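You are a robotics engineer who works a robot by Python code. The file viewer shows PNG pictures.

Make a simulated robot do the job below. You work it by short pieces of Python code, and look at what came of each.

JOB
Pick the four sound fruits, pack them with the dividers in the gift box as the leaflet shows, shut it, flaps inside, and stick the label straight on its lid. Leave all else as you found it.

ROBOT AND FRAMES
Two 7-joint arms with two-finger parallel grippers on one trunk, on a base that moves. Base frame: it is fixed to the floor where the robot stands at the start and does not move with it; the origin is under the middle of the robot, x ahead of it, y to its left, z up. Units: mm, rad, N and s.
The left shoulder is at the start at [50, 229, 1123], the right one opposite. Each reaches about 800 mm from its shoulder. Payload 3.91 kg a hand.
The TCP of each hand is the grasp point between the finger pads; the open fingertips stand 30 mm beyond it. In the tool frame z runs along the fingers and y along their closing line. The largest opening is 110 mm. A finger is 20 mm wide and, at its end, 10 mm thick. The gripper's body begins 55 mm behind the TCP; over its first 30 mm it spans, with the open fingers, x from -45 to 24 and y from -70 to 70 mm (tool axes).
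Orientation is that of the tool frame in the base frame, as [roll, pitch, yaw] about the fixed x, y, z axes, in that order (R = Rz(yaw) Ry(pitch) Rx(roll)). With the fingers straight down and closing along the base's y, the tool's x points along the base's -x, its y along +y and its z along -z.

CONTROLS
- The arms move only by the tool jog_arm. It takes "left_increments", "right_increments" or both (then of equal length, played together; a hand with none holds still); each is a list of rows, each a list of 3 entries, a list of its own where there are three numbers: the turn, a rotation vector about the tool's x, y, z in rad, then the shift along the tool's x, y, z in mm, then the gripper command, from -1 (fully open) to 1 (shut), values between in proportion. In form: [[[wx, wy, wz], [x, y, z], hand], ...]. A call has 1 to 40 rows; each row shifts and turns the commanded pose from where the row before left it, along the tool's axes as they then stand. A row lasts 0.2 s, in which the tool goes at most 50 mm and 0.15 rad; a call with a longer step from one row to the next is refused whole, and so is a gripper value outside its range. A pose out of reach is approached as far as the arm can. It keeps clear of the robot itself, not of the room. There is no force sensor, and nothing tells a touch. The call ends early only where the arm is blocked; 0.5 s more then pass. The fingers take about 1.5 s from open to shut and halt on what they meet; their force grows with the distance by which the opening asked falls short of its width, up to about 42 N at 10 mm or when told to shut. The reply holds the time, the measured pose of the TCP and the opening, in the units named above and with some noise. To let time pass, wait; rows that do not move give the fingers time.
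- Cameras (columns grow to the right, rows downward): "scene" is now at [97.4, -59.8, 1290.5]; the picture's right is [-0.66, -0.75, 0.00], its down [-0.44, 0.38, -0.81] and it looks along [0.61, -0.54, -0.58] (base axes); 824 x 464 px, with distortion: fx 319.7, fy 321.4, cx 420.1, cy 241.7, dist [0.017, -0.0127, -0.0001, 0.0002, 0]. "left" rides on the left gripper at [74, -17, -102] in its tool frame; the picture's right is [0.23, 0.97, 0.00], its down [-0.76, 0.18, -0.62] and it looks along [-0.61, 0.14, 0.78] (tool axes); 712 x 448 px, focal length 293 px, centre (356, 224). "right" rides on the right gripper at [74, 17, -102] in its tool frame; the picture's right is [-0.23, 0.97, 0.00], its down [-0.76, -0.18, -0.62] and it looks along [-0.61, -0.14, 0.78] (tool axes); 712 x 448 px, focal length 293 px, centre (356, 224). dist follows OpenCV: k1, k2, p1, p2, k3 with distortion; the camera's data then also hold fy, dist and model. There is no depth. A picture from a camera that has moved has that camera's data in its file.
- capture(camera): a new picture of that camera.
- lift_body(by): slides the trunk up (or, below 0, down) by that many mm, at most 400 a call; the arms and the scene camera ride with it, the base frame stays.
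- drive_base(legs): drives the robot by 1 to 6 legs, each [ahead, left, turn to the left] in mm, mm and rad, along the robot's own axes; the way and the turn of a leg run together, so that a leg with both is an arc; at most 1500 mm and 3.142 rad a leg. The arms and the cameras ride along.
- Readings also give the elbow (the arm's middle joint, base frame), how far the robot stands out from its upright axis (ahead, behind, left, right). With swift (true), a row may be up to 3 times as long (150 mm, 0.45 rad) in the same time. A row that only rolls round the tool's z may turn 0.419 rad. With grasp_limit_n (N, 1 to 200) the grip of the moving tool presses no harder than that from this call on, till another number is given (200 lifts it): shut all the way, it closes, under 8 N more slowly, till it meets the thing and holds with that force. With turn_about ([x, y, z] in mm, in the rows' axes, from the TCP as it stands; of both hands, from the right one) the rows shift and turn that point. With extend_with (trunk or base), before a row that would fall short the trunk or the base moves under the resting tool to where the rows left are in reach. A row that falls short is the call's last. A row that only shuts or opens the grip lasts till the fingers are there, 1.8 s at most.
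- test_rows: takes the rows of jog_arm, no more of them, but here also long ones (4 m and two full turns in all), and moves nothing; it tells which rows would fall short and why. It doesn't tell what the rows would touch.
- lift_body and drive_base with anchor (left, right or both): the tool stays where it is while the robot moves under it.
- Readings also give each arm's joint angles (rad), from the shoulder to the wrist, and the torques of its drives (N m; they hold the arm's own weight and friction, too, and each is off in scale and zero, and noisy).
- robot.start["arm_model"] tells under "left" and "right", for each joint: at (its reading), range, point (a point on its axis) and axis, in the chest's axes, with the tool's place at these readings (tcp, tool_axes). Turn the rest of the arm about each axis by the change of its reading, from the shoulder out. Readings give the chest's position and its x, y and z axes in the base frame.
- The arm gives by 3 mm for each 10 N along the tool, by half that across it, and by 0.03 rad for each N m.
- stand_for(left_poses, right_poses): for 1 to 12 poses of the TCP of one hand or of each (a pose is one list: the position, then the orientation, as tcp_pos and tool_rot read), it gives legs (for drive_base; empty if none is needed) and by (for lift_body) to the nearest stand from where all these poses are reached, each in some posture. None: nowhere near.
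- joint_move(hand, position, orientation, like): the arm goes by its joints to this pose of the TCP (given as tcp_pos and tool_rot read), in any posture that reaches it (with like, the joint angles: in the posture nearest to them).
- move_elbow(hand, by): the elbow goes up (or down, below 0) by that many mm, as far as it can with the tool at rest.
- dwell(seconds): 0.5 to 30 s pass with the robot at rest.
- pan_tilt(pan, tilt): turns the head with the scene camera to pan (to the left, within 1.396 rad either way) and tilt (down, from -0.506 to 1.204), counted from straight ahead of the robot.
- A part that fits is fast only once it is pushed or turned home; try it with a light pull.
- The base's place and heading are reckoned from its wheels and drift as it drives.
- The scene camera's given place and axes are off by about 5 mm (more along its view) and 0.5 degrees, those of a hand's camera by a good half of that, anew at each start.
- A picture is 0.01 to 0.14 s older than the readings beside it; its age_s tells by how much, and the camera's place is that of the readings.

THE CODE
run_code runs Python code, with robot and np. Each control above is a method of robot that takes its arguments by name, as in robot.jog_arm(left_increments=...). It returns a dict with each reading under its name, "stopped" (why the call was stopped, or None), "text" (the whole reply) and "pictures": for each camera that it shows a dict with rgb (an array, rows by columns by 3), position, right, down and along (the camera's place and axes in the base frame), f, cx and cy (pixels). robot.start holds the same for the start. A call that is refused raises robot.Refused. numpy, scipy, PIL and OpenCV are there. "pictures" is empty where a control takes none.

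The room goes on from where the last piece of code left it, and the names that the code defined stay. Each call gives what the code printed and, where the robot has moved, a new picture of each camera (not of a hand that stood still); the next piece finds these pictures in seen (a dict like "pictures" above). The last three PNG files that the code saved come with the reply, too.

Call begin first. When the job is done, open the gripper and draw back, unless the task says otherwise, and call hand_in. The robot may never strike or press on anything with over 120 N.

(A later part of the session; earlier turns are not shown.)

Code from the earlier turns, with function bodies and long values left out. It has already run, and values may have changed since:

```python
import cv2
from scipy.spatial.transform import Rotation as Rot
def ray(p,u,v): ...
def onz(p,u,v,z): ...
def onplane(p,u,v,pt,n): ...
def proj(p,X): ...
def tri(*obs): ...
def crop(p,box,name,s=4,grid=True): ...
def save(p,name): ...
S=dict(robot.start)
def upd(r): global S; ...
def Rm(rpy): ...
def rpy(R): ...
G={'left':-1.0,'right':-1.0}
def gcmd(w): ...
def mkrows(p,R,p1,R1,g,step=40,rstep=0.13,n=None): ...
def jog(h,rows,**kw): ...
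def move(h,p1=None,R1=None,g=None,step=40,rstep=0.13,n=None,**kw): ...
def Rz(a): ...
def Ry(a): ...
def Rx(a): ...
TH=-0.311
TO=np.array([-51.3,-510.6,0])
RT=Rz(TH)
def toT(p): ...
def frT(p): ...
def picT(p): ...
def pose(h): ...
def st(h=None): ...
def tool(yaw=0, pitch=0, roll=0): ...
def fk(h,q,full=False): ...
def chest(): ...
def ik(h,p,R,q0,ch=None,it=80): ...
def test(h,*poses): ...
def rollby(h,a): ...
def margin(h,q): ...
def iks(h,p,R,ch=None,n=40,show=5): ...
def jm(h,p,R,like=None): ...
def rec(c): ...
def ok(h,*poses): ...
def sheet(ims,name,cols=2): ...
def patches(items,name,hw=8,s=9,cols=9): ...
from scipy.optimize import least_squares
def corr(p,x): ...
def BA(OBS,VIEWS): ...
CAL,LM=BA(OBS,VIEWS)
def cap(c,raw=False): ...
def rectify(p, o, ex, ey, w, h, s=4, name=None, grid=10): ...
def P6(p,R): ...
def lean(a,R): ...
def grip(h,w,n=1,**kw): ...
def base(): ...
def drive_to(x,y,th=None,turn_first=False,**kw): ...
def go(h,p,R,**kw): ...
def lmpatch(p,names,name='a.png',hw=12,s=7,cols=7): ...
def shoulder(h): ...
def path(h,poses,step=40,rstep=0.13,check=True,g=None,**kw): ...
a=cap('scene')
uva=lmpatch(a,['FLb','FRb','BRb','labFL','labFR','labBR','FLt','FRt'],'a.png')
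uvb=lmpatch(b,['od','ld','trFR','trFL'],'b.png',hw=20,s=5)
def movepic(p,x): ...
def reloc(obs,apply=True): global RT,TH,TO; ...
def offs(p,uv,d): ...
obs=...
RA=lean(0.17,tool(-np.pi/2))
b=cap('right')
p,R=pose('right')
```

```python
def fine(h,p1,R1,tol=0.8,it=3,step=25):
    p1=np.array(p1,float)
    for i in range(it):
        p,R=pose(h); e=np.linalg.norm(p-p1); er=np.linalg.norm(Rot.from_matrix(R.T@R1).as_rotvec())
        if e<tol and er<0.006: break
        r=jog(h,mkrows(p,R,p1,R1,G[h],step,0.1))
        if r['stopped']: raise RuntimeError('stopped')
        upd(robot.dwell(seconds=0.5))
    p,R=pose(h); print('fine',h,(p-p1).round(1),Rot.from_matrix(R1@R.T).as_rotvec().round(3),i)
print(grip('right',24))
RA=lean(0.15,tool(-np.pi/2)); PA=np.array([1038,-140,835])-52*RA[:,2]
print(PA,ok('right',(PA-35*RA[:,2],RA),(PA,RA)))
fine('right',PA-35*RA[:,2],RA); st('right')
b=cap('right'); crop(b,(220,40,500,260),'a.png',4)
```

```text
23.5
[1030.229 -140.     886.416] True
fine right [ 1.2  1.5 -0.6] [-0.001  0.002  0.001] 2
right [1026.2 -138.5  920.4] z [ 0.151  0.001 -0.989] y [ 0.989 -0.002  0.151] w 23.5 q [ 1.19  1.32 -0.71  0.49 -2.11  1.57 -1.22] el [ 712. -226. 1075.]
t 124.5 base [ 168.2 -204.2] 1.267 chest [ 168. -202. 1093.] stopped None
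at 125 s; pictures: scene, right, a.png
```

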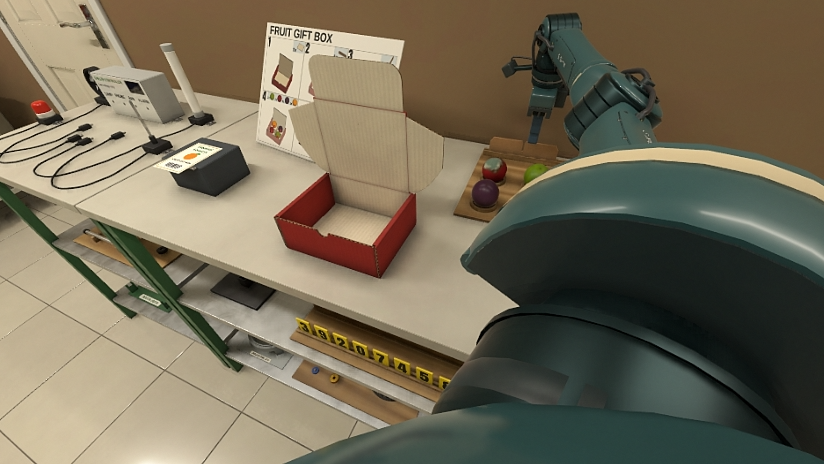

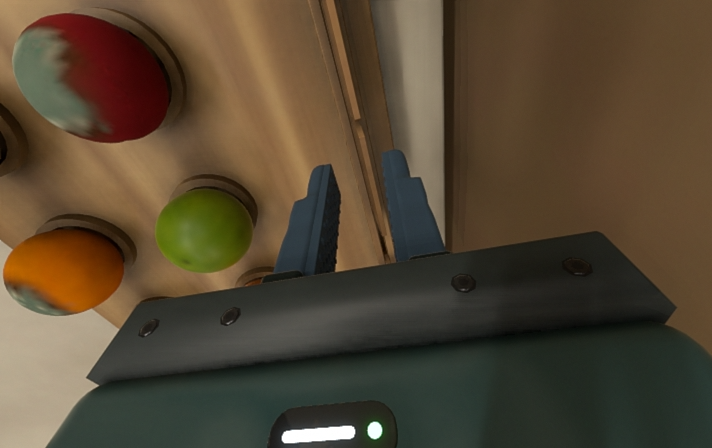

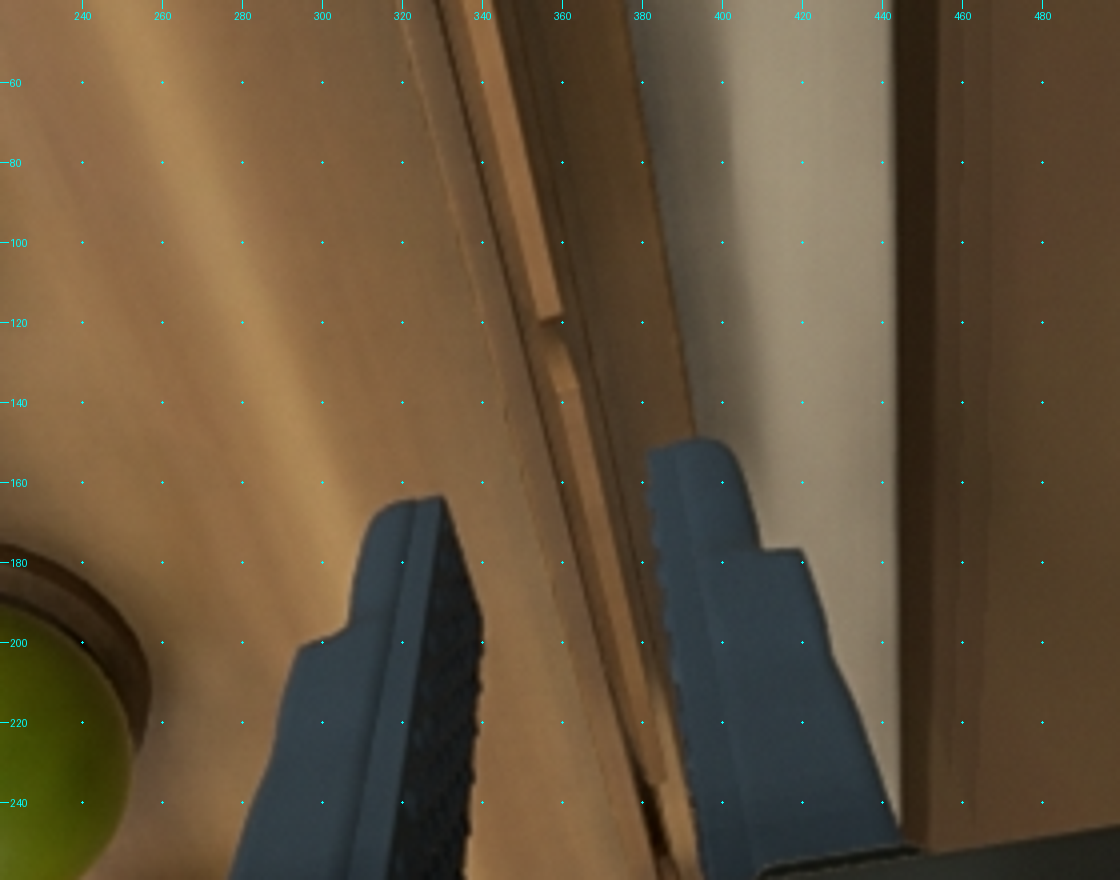

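```python
print(onz(b,354,119.5,877),onz(b,360,118.5,877),onz(b,358.7,137,877),onz(b,364.5,136,877))
go('right',PA,RA,step=12); upd(robot.dwell(seconds=0.5)); st('right')
ims=[cap('right')['rgb'][40:260,220:500]]
for w in (12,7):
    print(grip('right',w)); ims.append(cap('right')['rgb'][40:260,220:500])
print(grip('right',1.5)); upd(robot.dwell(seconds=0.5)); st('right'); b=cap('right'); ims.append(b['rgb'][40:260,220:500])
sheet([cv2.resize(i,None,fx=2.5,fy=2.5,interpolation=cv2.INTER_CUBIC) for i in ims],'a.png')
```

```text
[1035.946 -116.72   877.   ] [1038.996 -117.065  877.   ] [1036.25  -126.141  877.   ] [1039.317 -126.479  877.   ]
right [1028.7 -140.2  886.6] z [ 0.151  0.001 -0.989] y [ 0.989 -0.001  0.151] w 23.5 q [ 1.12  1.3  -0.7   0.42 -2.06  1.49 -1.24] el [ 711. -221. 1064.]
t 126.1 base [ 168.2 -204.2] 1.267 chest [ 168. -202. 1093.] stopped None
11.8
7.4
1.9
right [1028.8 -142.4  886.6] z [ 0.137 -0.001 -0.991] y [0.991 0.007 0.137] w 1.9 q [ 1.14  1.29 -0.71  0.4  -2.08  1.5  -1.26] el [ 713. -218. 1065.]
t 128.6 base [ 168.2 -204.2] 1.267 chest [ 168. -202. 1093.] stopped None
at 129 s; pictures: scene, right, a.png
```

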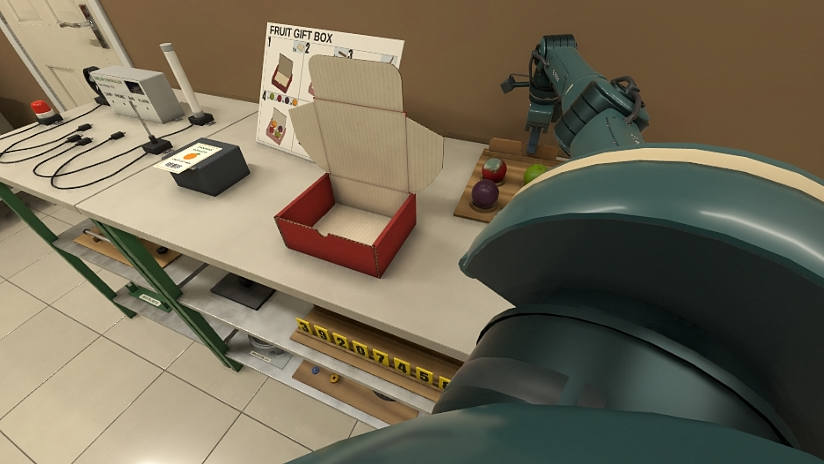

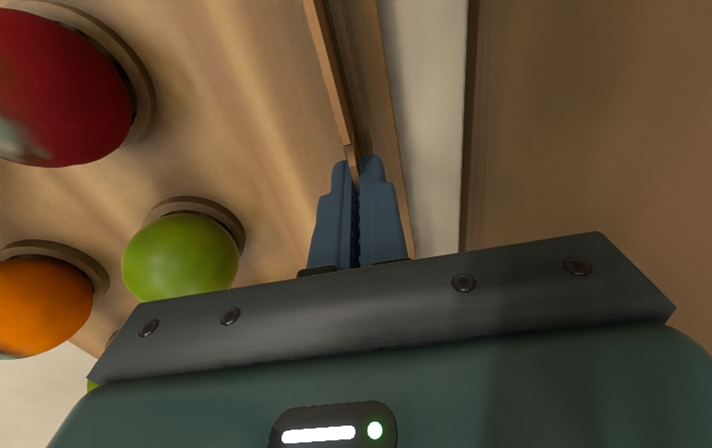

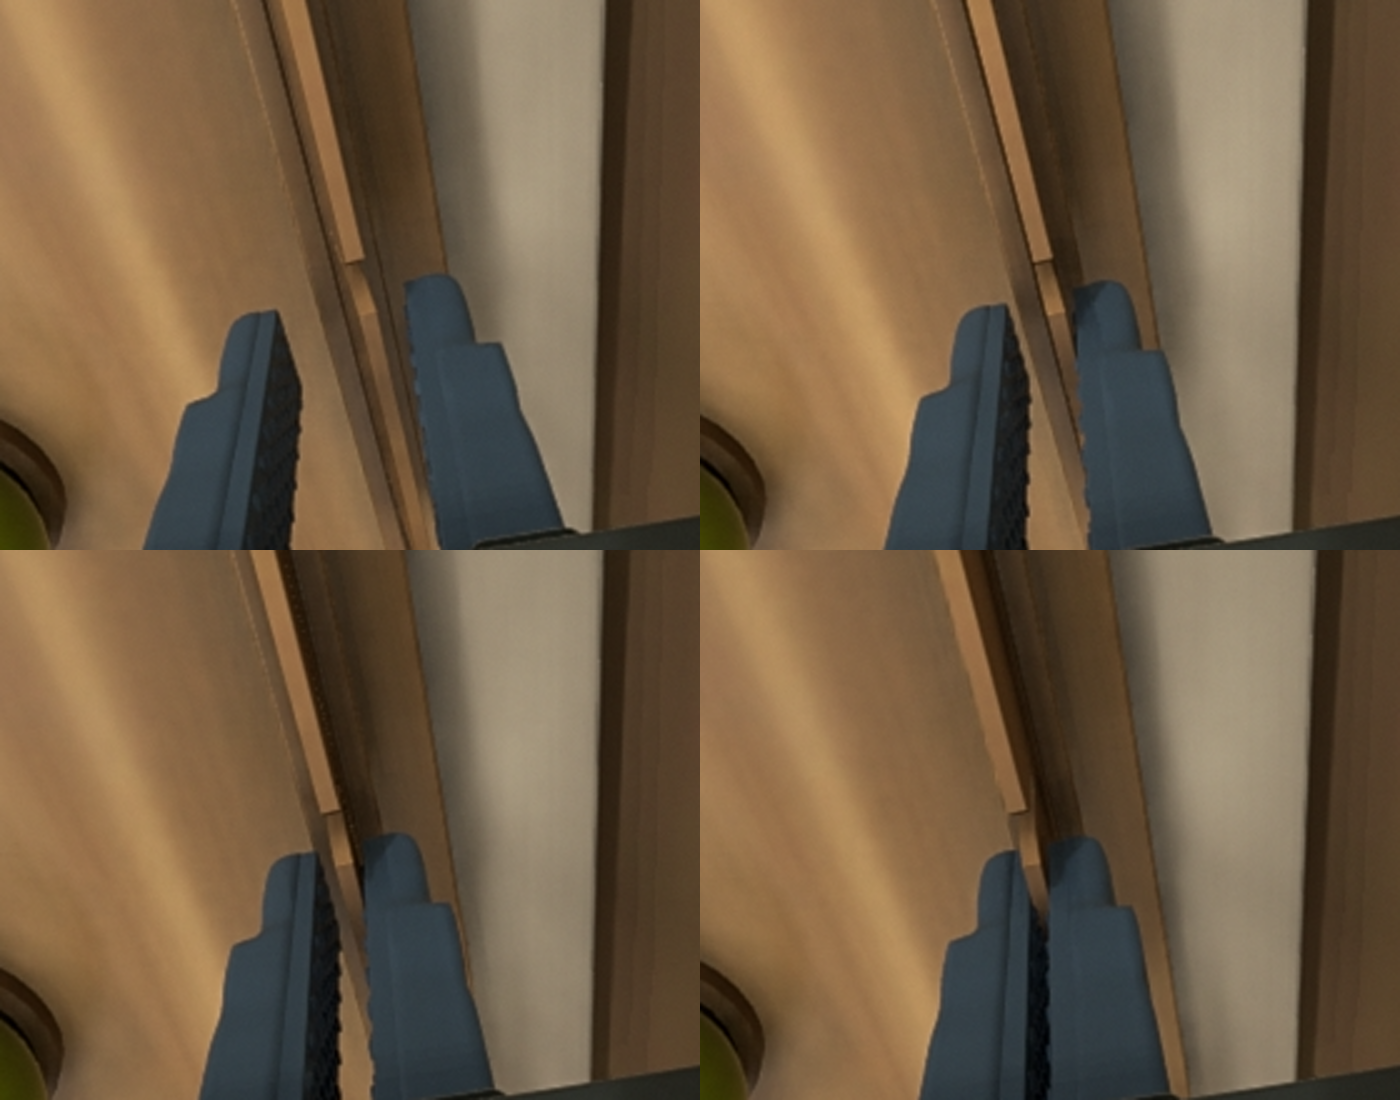

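```python
def rel(h,shift=(0,0,0),turn=(0,0,0),n=1,g=None,**kw):
    g=G[h] if g is None else g
    return jog(h,[[[float(t)/n for t in turn],[float(s)/n for s in shift],float(g)]]*n,**kw)
rel('right',(0,0,-20),n=5,g=1.0); st('right')
rel('right',(0,0,-50),n=3); upd(robot.dwell(seconds=0.5)); st('right')
b=cap('right'); a=cap('scene'); crop(a,(440,60,640,220),'a.png',5)
```

```text
right [1027.2 -141.5  907.1] z [ 0.15   0.003 -0.989] y [0.989 0.001 0.15 ] w 1.7 q [ 1.14  1.33 -0.7   0.48 -2.07  1.54 -1.22] el [ 712. -229. 1070.]
t 130.1 base [ 168.2 -204.2] 1.267 chest [ 168. -202. 1093.] stopped None
right [1019.5 -140.3  956.5] z [ 0.148  0.003 -0.989] y [0.989 0.003 0.148] w 1.7 q [ 1.27  1.36 -0.71  0.56 -2.15  1.66 -1.2 ] el [ 713. -235. 1083.]
t 131.9 base [ 168.2 -204.2] 1.267 chest [ 168. -202. 1093.] stopped None
at 132 s; pictures: scene, right, a.png
```

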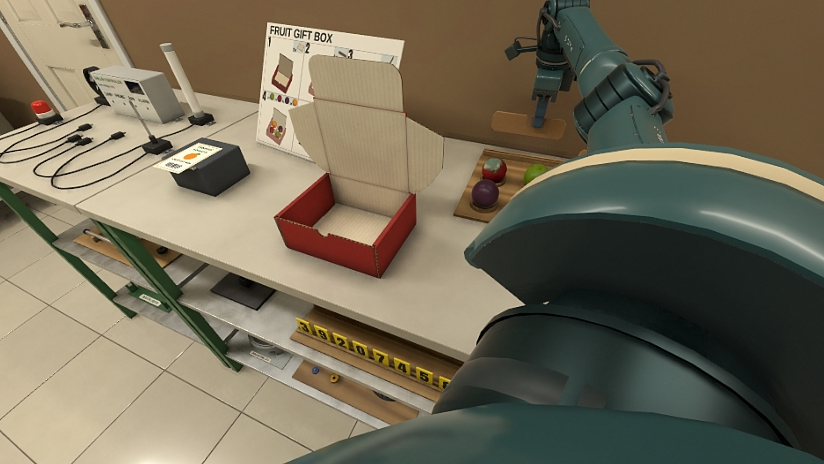

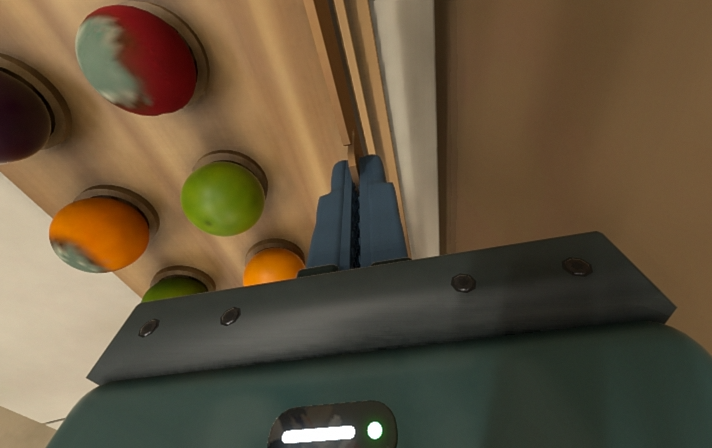

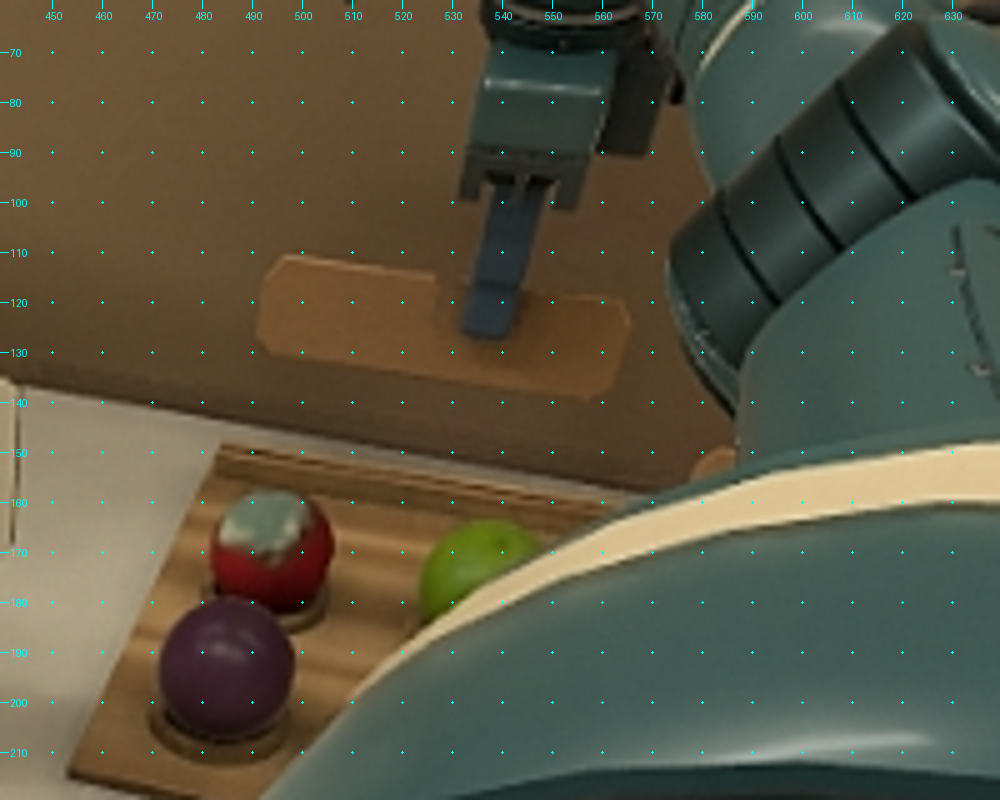

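```python
r=upd(robot.lift_body(by=140))
go('right',[800,-230,1110],lean(0.35,tool(-np.pi/2))); st('right')
drive_to(125,-205); 
go('right',[700,-200,1110],lean(0.35,tool(-np.pi/2)+0)); st('right')
```

```text
right [ 800.7 -228.3 1110. ] z [ 0.343  0.002 -0.94 ] y [0.94  0.002 0.343] w 1.7 q [ 1.08  2.4  -1.24  2.1  -1.58  1.21 -0.49] el [ 555. -468. 1340.]
t 136.1 base [ 168.2 -204.2] 1.267 chest [ 170. -203. 1232.] stopped None
drive [[-13.699, 41.006, 0.0]] -> [ 122.323 -202.674    1.271] dt 1.4 None
right [ 698.9 -199.1 1109.6] z [ 0.342 -0.001 -0.94 ] y [0.94  0.004 0.342] w 1.7 q [ 1.05  2.42 -1.16  2.31 -1.6   1.24 -0.27] el [ 511. -466. 1349.]
t 138.4 base [ 122.1 -202.7] 1.269 chest [ 125. -203. 1231.] stopped None
at 138 s; pictures: scene, right, left
```

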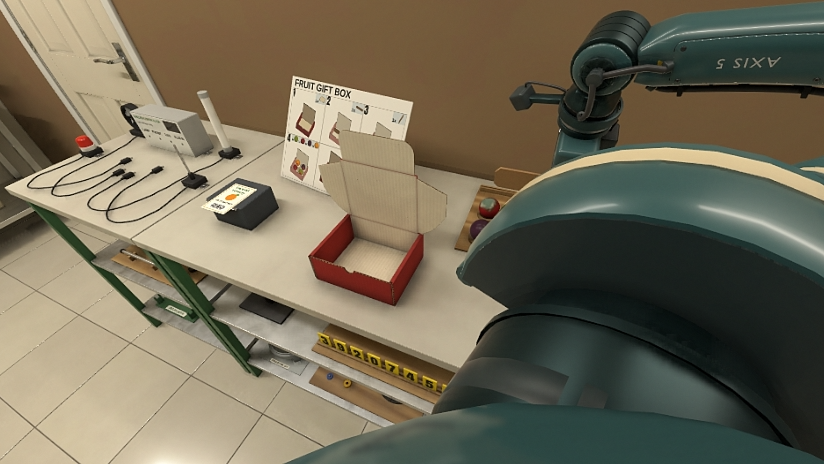

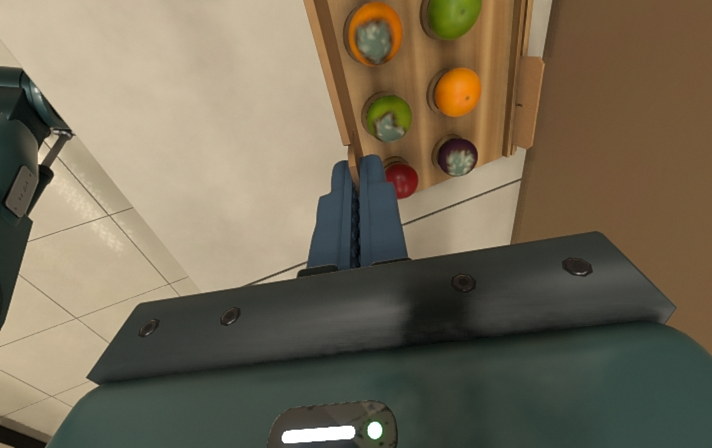

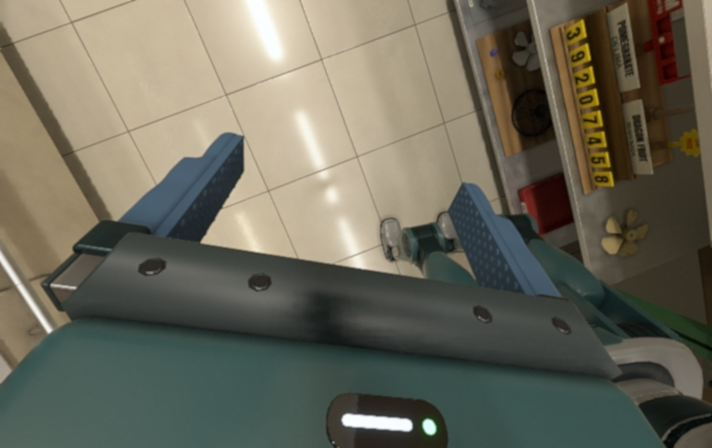

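```python
drive_to(122,-203,0.15,turn_first=True,anchor='right'); st()
go('right',[560,-230,1110],lean(0.3,tool(-np.pi/2)))
drive_to(135,60); st()
r=upd(robot.pan_tilt(pan=0,tilt=0.75))
a=cap('scene'); uva=lmpatch(a,['FLb','FRb','BLt','BRt','labFL','labFR','labBR','FLt','FRt','trFL'],'a.png')
```

```text
drive [[0.0, 0.0, -1.119]] -> [ 125.436 -204.033    0.167] dt 9.3 None
left [ 375.9  221.4 1142.9] z [ 0.479 -0.058 -0.876] y [-0.13  -0.992 -0.005] w 109.8 q [ 1.24  1.97 -0.99  2.38 -1.38  1.17  0.18] el [  -6.  301. 1276.]
right [ 699.4 -191.9 1109.2] z [ 0.341  0.    -0.94 ] y [0.94  0.01  0.341] w 1.7 q [ 1.32  0.27 -1.01  1.44 -2.24  1.86 -0.51] el [ 514. -438. 1167.]
t 147.7 base [ 125.4 -204. ] 0.167 chest [ 125. -203. 1230.] stopped None
drive [[53.429, 258.747, 0.0]] -> [134.232  53.327   0.164] dt 3.2 None
left [ 385.7  483.8 1143.2] z [ 0.479 -0.057 -0.876] y [-0.128 -0.992 -0.005] w 109.8 q [ 1.25  1.97 -1.01  2.39 -1.38  1.17  0.18] el [   6.  563. 1277.]
right [ 569.3   32.6 1109.3] z [ 0.299  0.002 -0.954] y [0.954 0.003 0.299] w 1.7 q [ 1.48  0.55 -1.28  2.04 -1.84  1.84 -0.01] el [ 517. -261. 1216.]
t 152.4 base [134.2  53.3] 0.164 chest [ 136.   58. 1235.] stopped None
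at 154 s; pictures: scene, right, left, a.png
```

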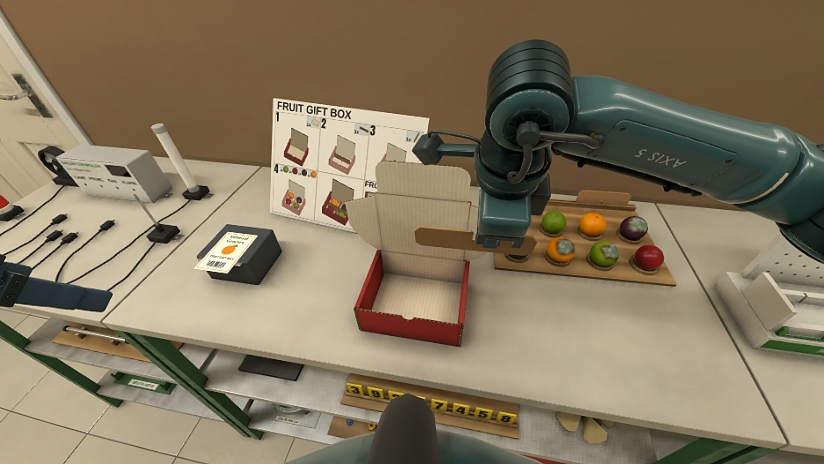

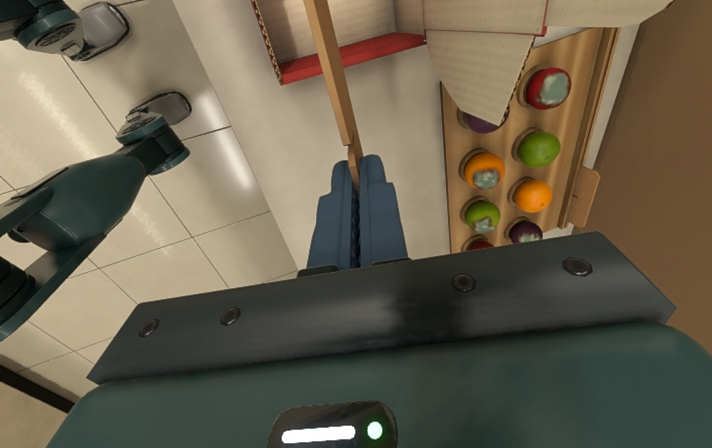

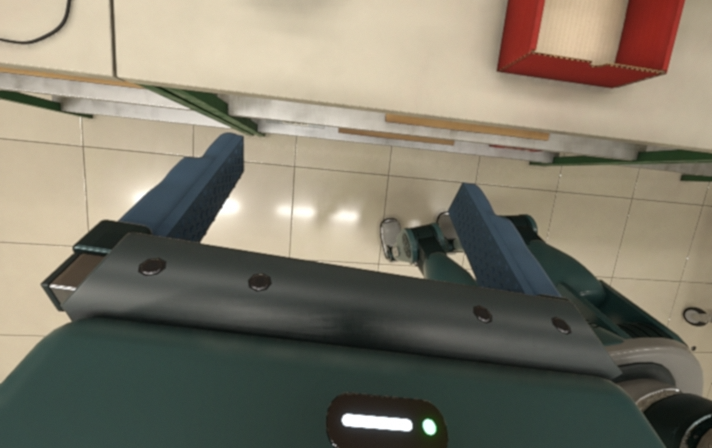

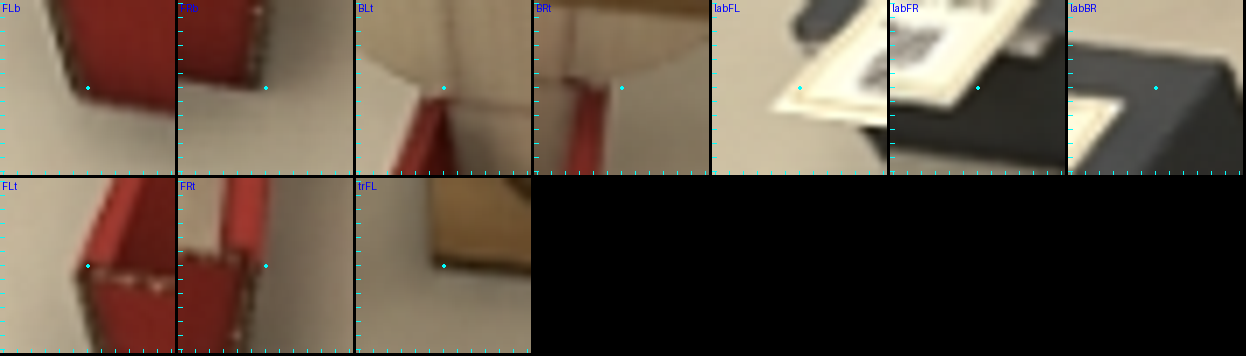

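```python
obs=offs(a,uva,dict(FLb=(-1.5,1.5),FRb=(-1,.2),BLt=(-3,.8),BRt=(-1.8,0),labFL=(-4.3,3.2),labFR=(-3.5,2.7),labBR=(-4.3,1.7),FLt=(-1.7,.8),FRt=(-1,-.5),trFL=(-1.7,0.1)))
reloc(obs); print(base())
BY=-0.0425; BC=np.array([643.1,143.8,822]); RB=Rz(BY)
def bx(x,y,z): return np.r_[(BC+RB@[x,y,0])[:2],z]
RA=tool(-np.pi/2+BY)
go('right',bx(-15,-20,1010),RA); st('right')
print(ok('left',([470,300,1010],tool(-0.75,1.25,np.pi))))
```

```text
drift [-0.416  6.861 -0.016] res [-0.  -0.1 -0.  -0.1  0.3  0.  -0.2 -0.1  0.1 -0.1 -0.   0.   0.3  0.2  0.   0.3 -0.1  0.2 -0.3 -0.3]
[134.579  58.252   0.149]
right [ 627.   122.4 1008.8] z [-0.002  0.    -1.   ] y [ 0.999 -0.045 -0.002] w 1.7 q [ 1.38  0.22 -1.41  1.38 -1.77  1.65 -0.24] el [ 523. -158. 1182.]
t 155.2 base [134.6  58.3] 0.149 chest [ 136.   62. 1236.] stopped None
True
at 155 s; pictures: scene, right
```

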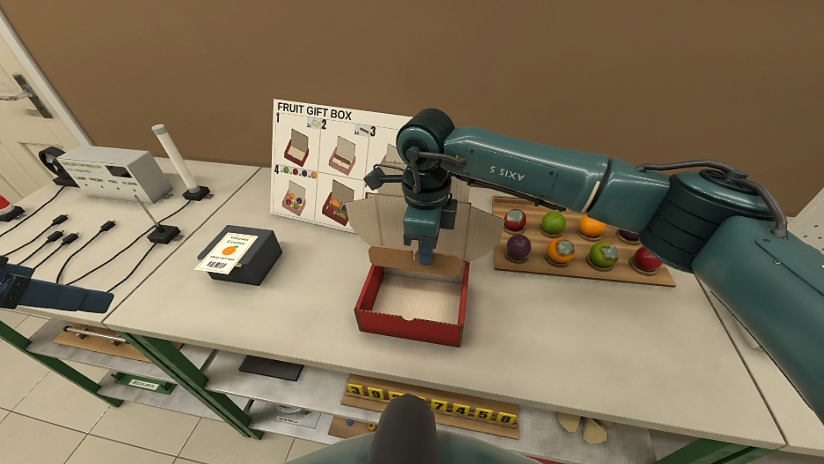

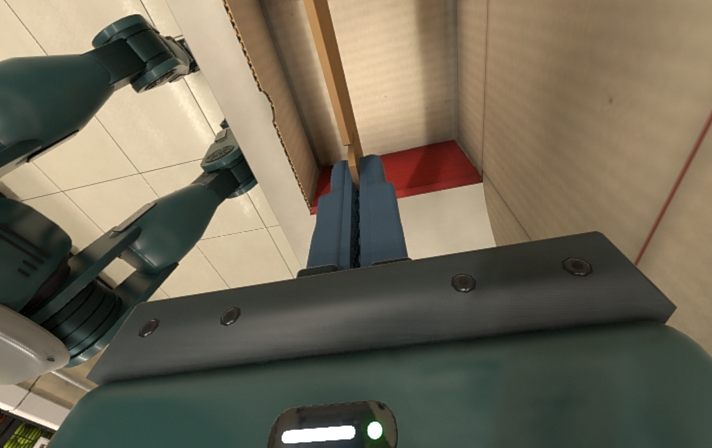

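```python
go('left',[500,290,990],tool(-0.75,1.2,np.pi)); upd(robot.dwell(seconds=0.5)); st()
l=cap('left'); a=cap('scene'); p,R=pose('right')
sheet([rectify(v,p,-R[:,0],-R[:,2],(-120,90),(-80,20),6) for v in (l,a)],'a.png',1)
```

```text
left [500.4 290.2 989.5] z [ 0.683 -0.634 -0.361] y [-0.68  -0.733  0.001] w 109.8 q [ 0.59  1.34 -1.21  2.23 -2.88  0.05  0.78] el [ 160.  596. 1167.]
right [ 627.2  122.6 1008.9] z [-0.002  0.    -1.   ] y [ 0.999 -0.042 -0.002] w 1.7 q [ 1.38  0.22 -1.41  1.38 -1.77  1.65 -0.24] el [ 523. -158. 1182.]
t 158.1 base [134.6  58.3] 0.149 chest [ 136.   62. 1236.] stopped None
at 158 s; pictures: scene, left, a.png
```

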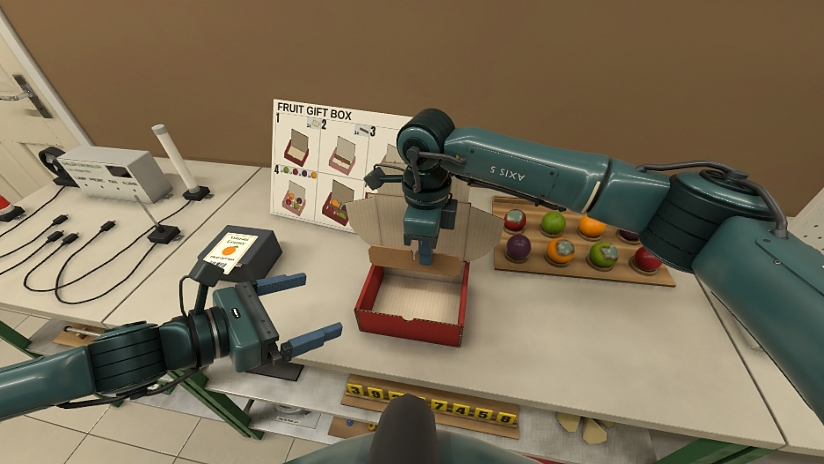

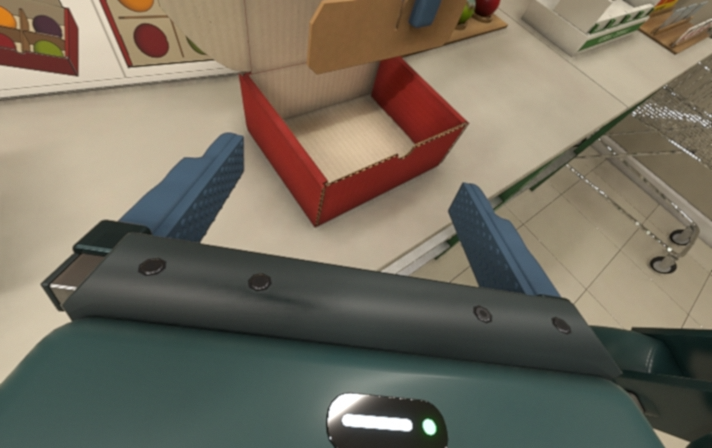

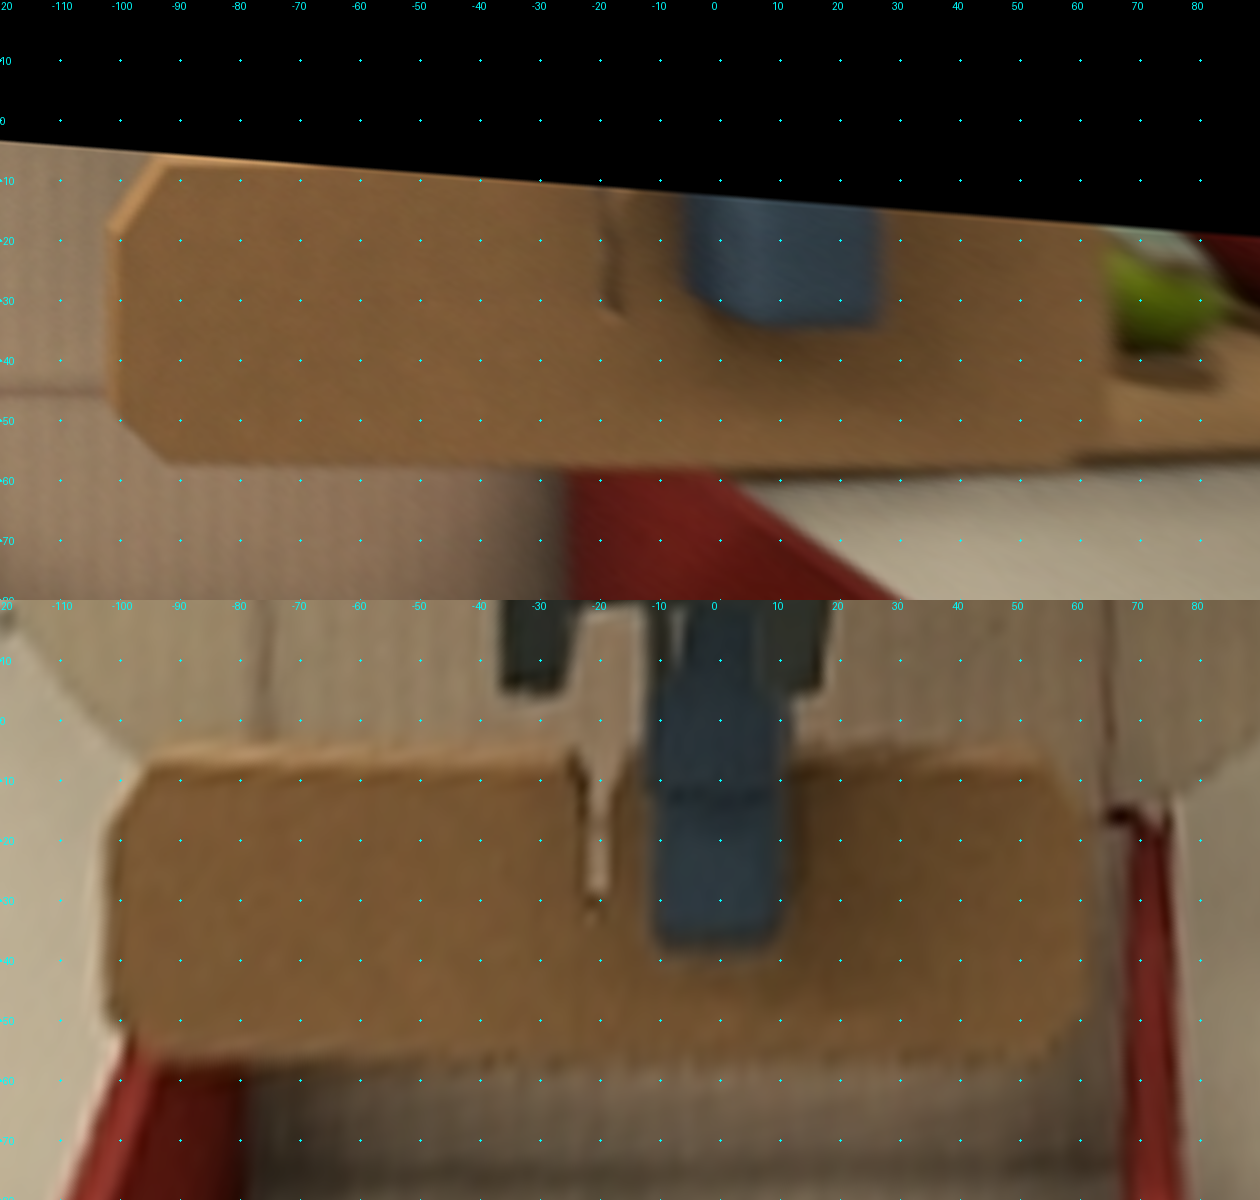

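```python
fine('right',bx(2,-20,958),RA); st('right')
l=cap('left'); a=cap('scene'); b=cap('right')
sheet([rectify(v,np.r_[BC[:2],896],-RB[:,1],RB[:,0],(-115,115),(-90,90),3) for v in (l,a,b)],'a.png',2)
```

```text
fine right [-0.1  1.3 -1.4] [-0.    -0.004 -0.   ] 2
right [644.1 125.  956.6] z [-0.004  0.    -1.   ] y [ 0.999 -0.042 -0.004] w 1.7 q [ 1.31  0.18 -1.46  1.26 -1.83  1.55 -0.32] el [ 520. -149. 1161.]
t 161.5 base [134.6  58.3] 0.149 chest [ 136.   62. 1236.] stopped None
at 162 s; pictures: scene, right, a.png
```

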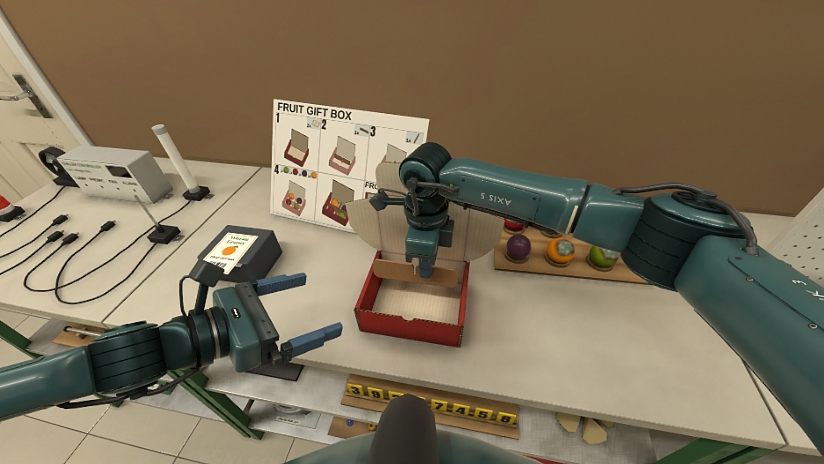

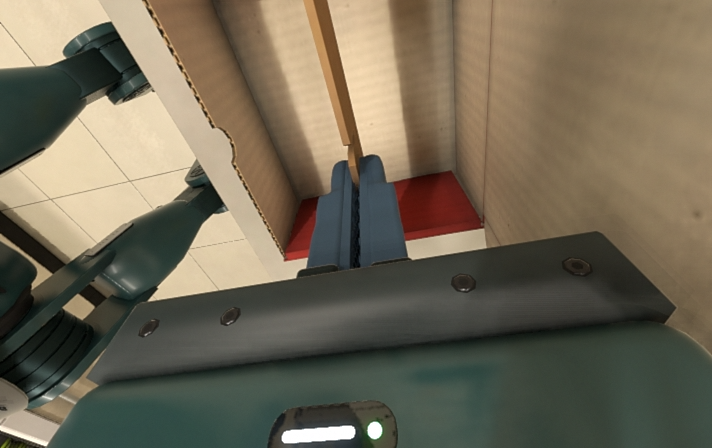

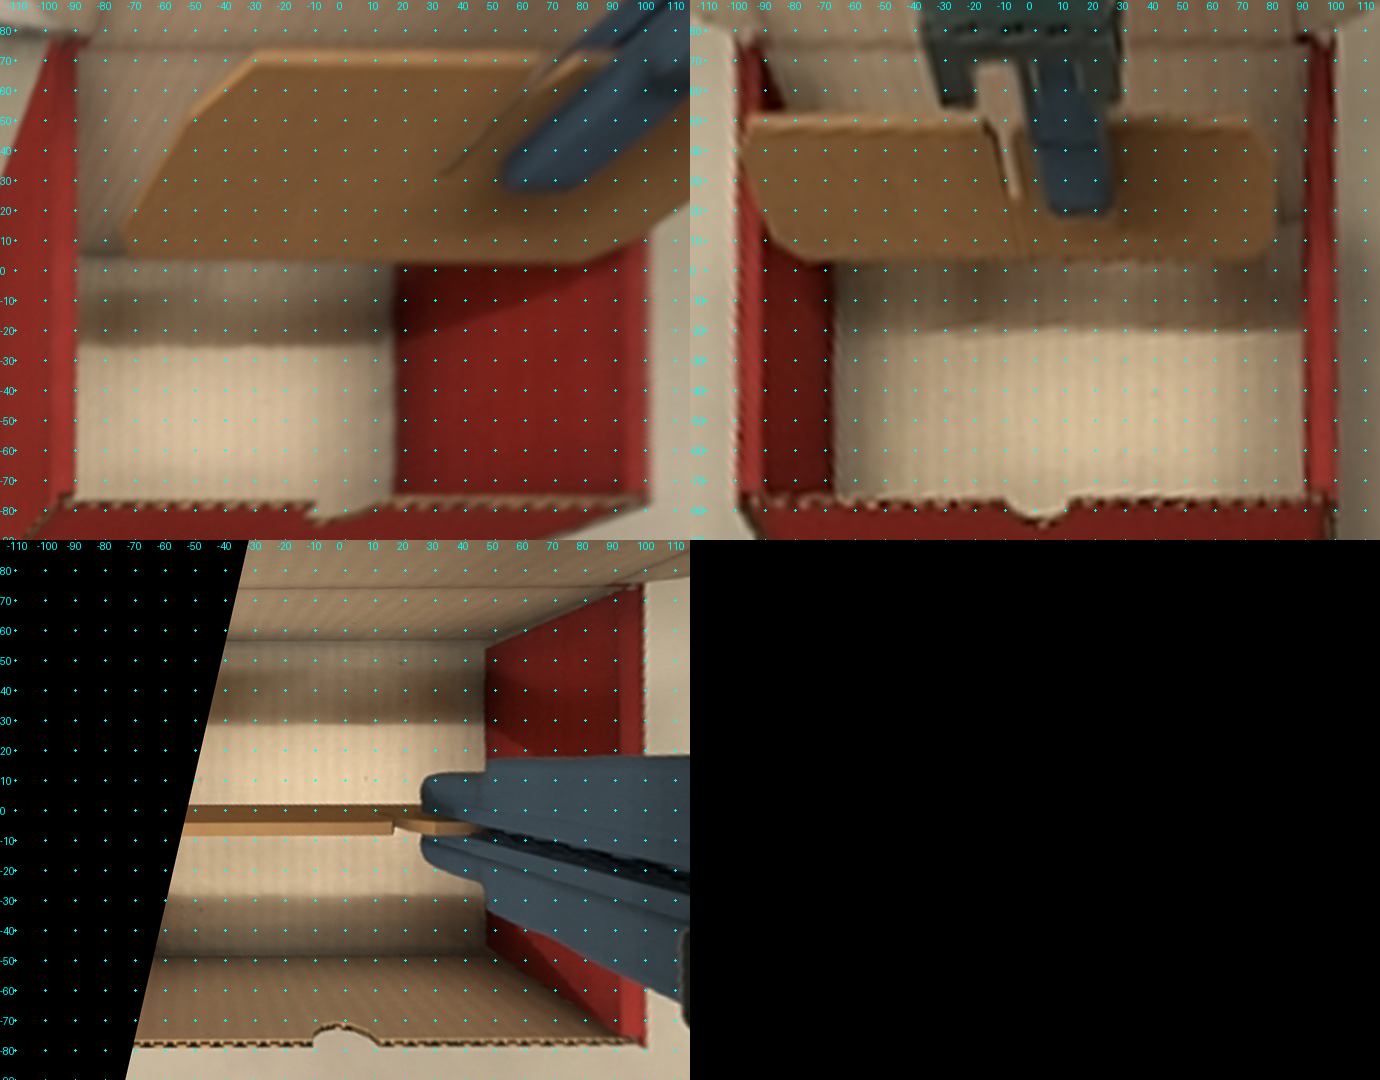

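```python
go('right',bx(1.5,-20.5,890),RA,step=15); upd(robot.dwell(seconds=0.5)); st('right')
fine('right',bx(1.5,-20,887),RA,it=2)
def cropim(p,box,s): return cv2.resize(p['rgb'][box[1]:box[3],box[0]:box[2]],None,fx=s,fy=s,interpolation=cv2.INTER_CUBIC)
ims=[]
for i in range(4):
    rel('right',(0,0,1.5)); upd(robot.dwell(seconds=0.5)); p,R=pose('right'); print(p.round(1),R[:,2],np.array(S['right_joint torques']))
    ims.append(cropim(cap('right'),(240,0,460,200),3))
sheet(ims,'a.png')
```

```text
right [642.2 122.  891. ] z [ 0.005  0.002 -1.   ] y [ 0.999 -0.044  0.005] w 1.7 q [ 1.22  0.16 -1.52  1.18 -1.9   1.43 -0.35] el [ 510. -145. 1131.]
t 163.4 base [134.6  58.3] 0.149 chest [ 136.   62. 1236.] stopped None
fine right [ 2.4  1.5 -1.2] [ 0.008 -0.003  0.002] 1
[645.9 123.8 884.1] [-0.003 -0.008 -1.   ] [15.08 -0.73  6.01  1.71  0.04  0.11  0.  ]
[645.  125.5 884.7] [-0.003 -0.008 -1.   ] [14.91 -0.85  6.05  1.73  0.02  0.09  0.03]
[646.3 123.8 882.6] [-0.002 -0.004 -1.   ] [14.23 -0.14  5.63  1.83 -0.02  0.15  0.02]
[644.3 124.5 882.3] [ 0.002 -0.003 -1.   ] [13.24 -0.42  5.    2.12  0.24  0.35 -0.02]
at 169 s; pictures: scene, right, a.png
```

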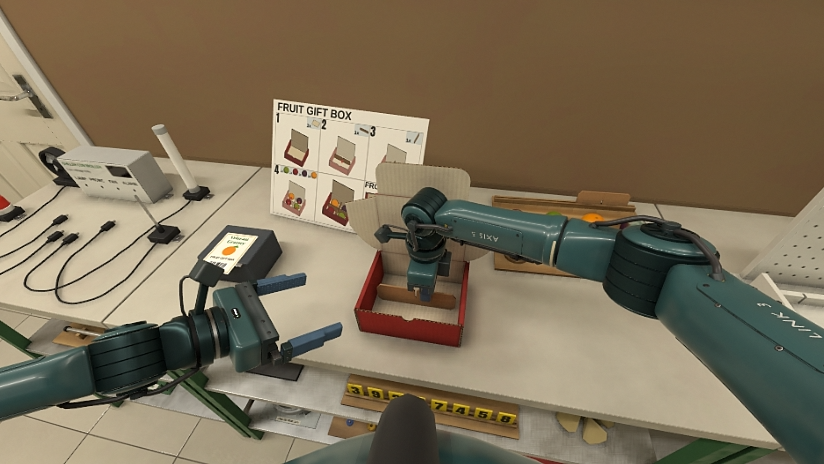

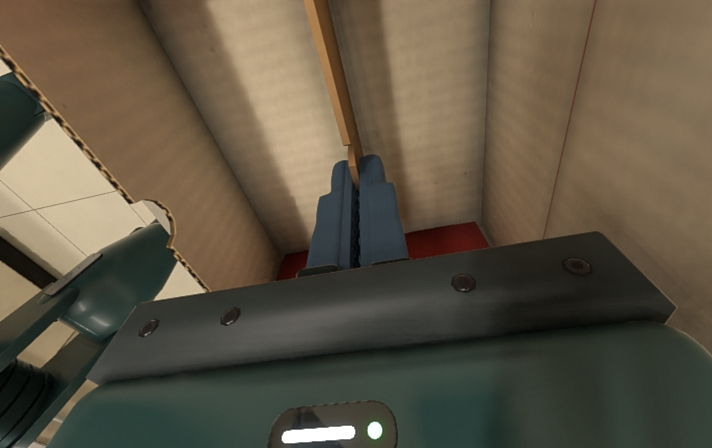

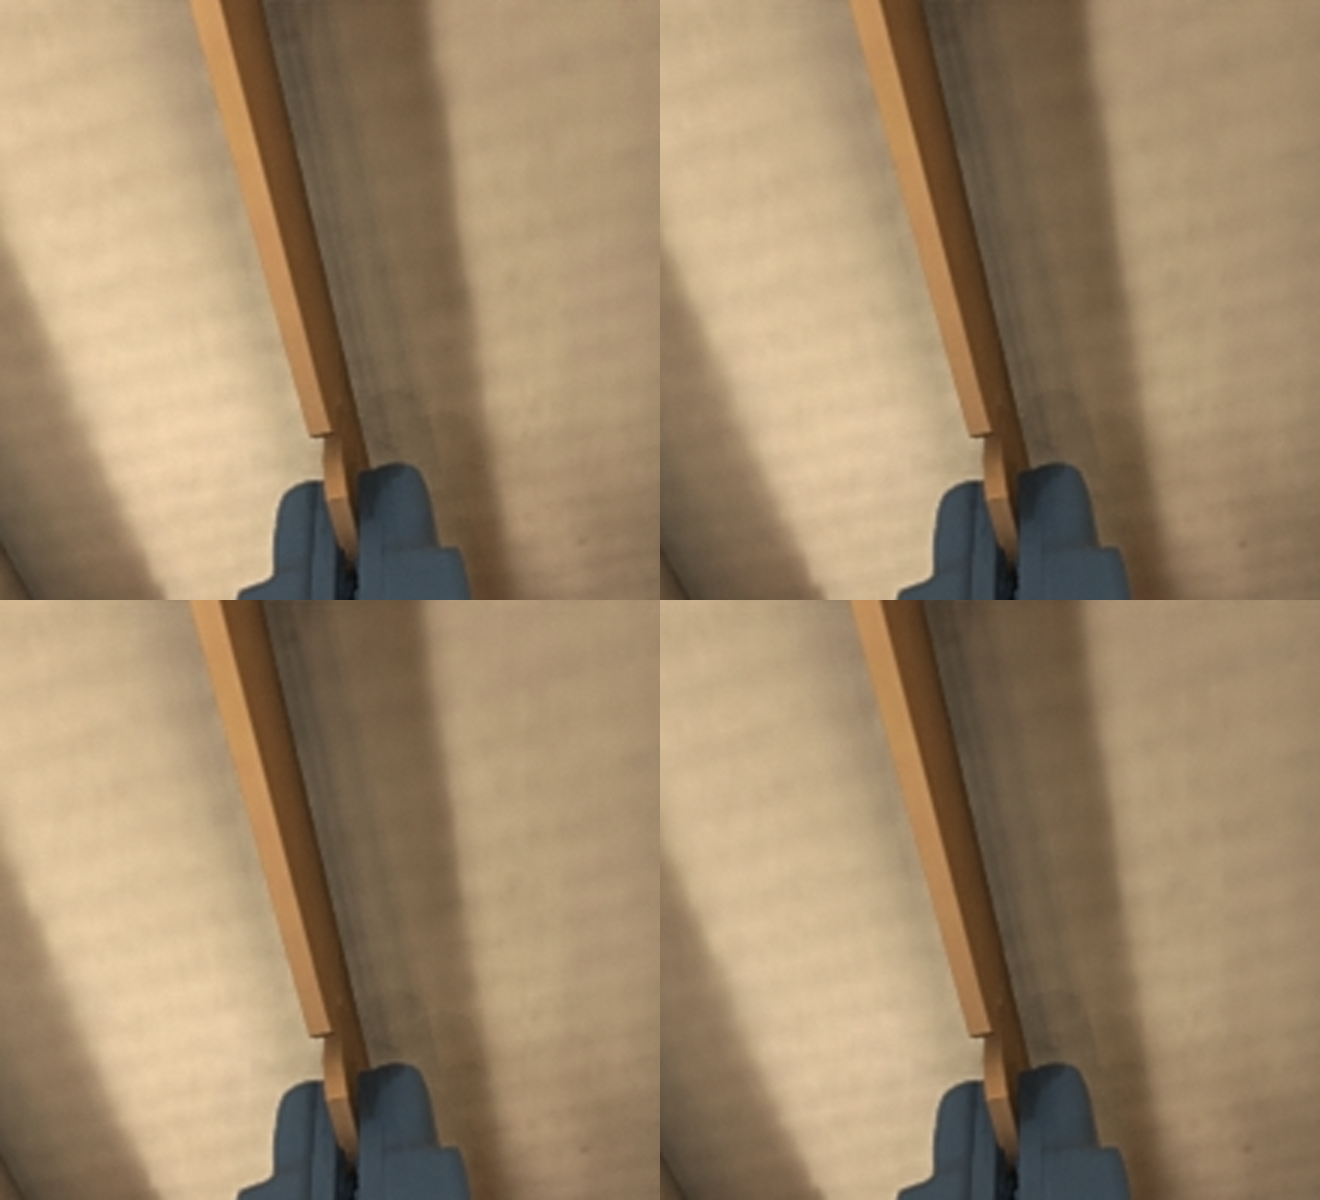

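```python
rel('right',(0,0,-0.7))
ims=[]
for w in (4.5,8,16):
    print(grip('right',w)); upd(robot.dwell(seconds=1)); b=cap('right'); ims.append(cropim(b,(240,0,460,200),3))
    p,R=pose('right'); print(p, R.T@(b['position']-p))
sheet(ims,'a.png')
```

```text
5.2
[644.937 124.455 880.5  ] [  72.529   16.177 -103.483]
8.8
[644.841 124.423 880.6  ] [  72.658   16.236 -103.383]
15.7
[644.841 124.423 880.6  ] [  72.658   16.236 -103.383]
at 174 s; pictures: scene, right, a.png
```

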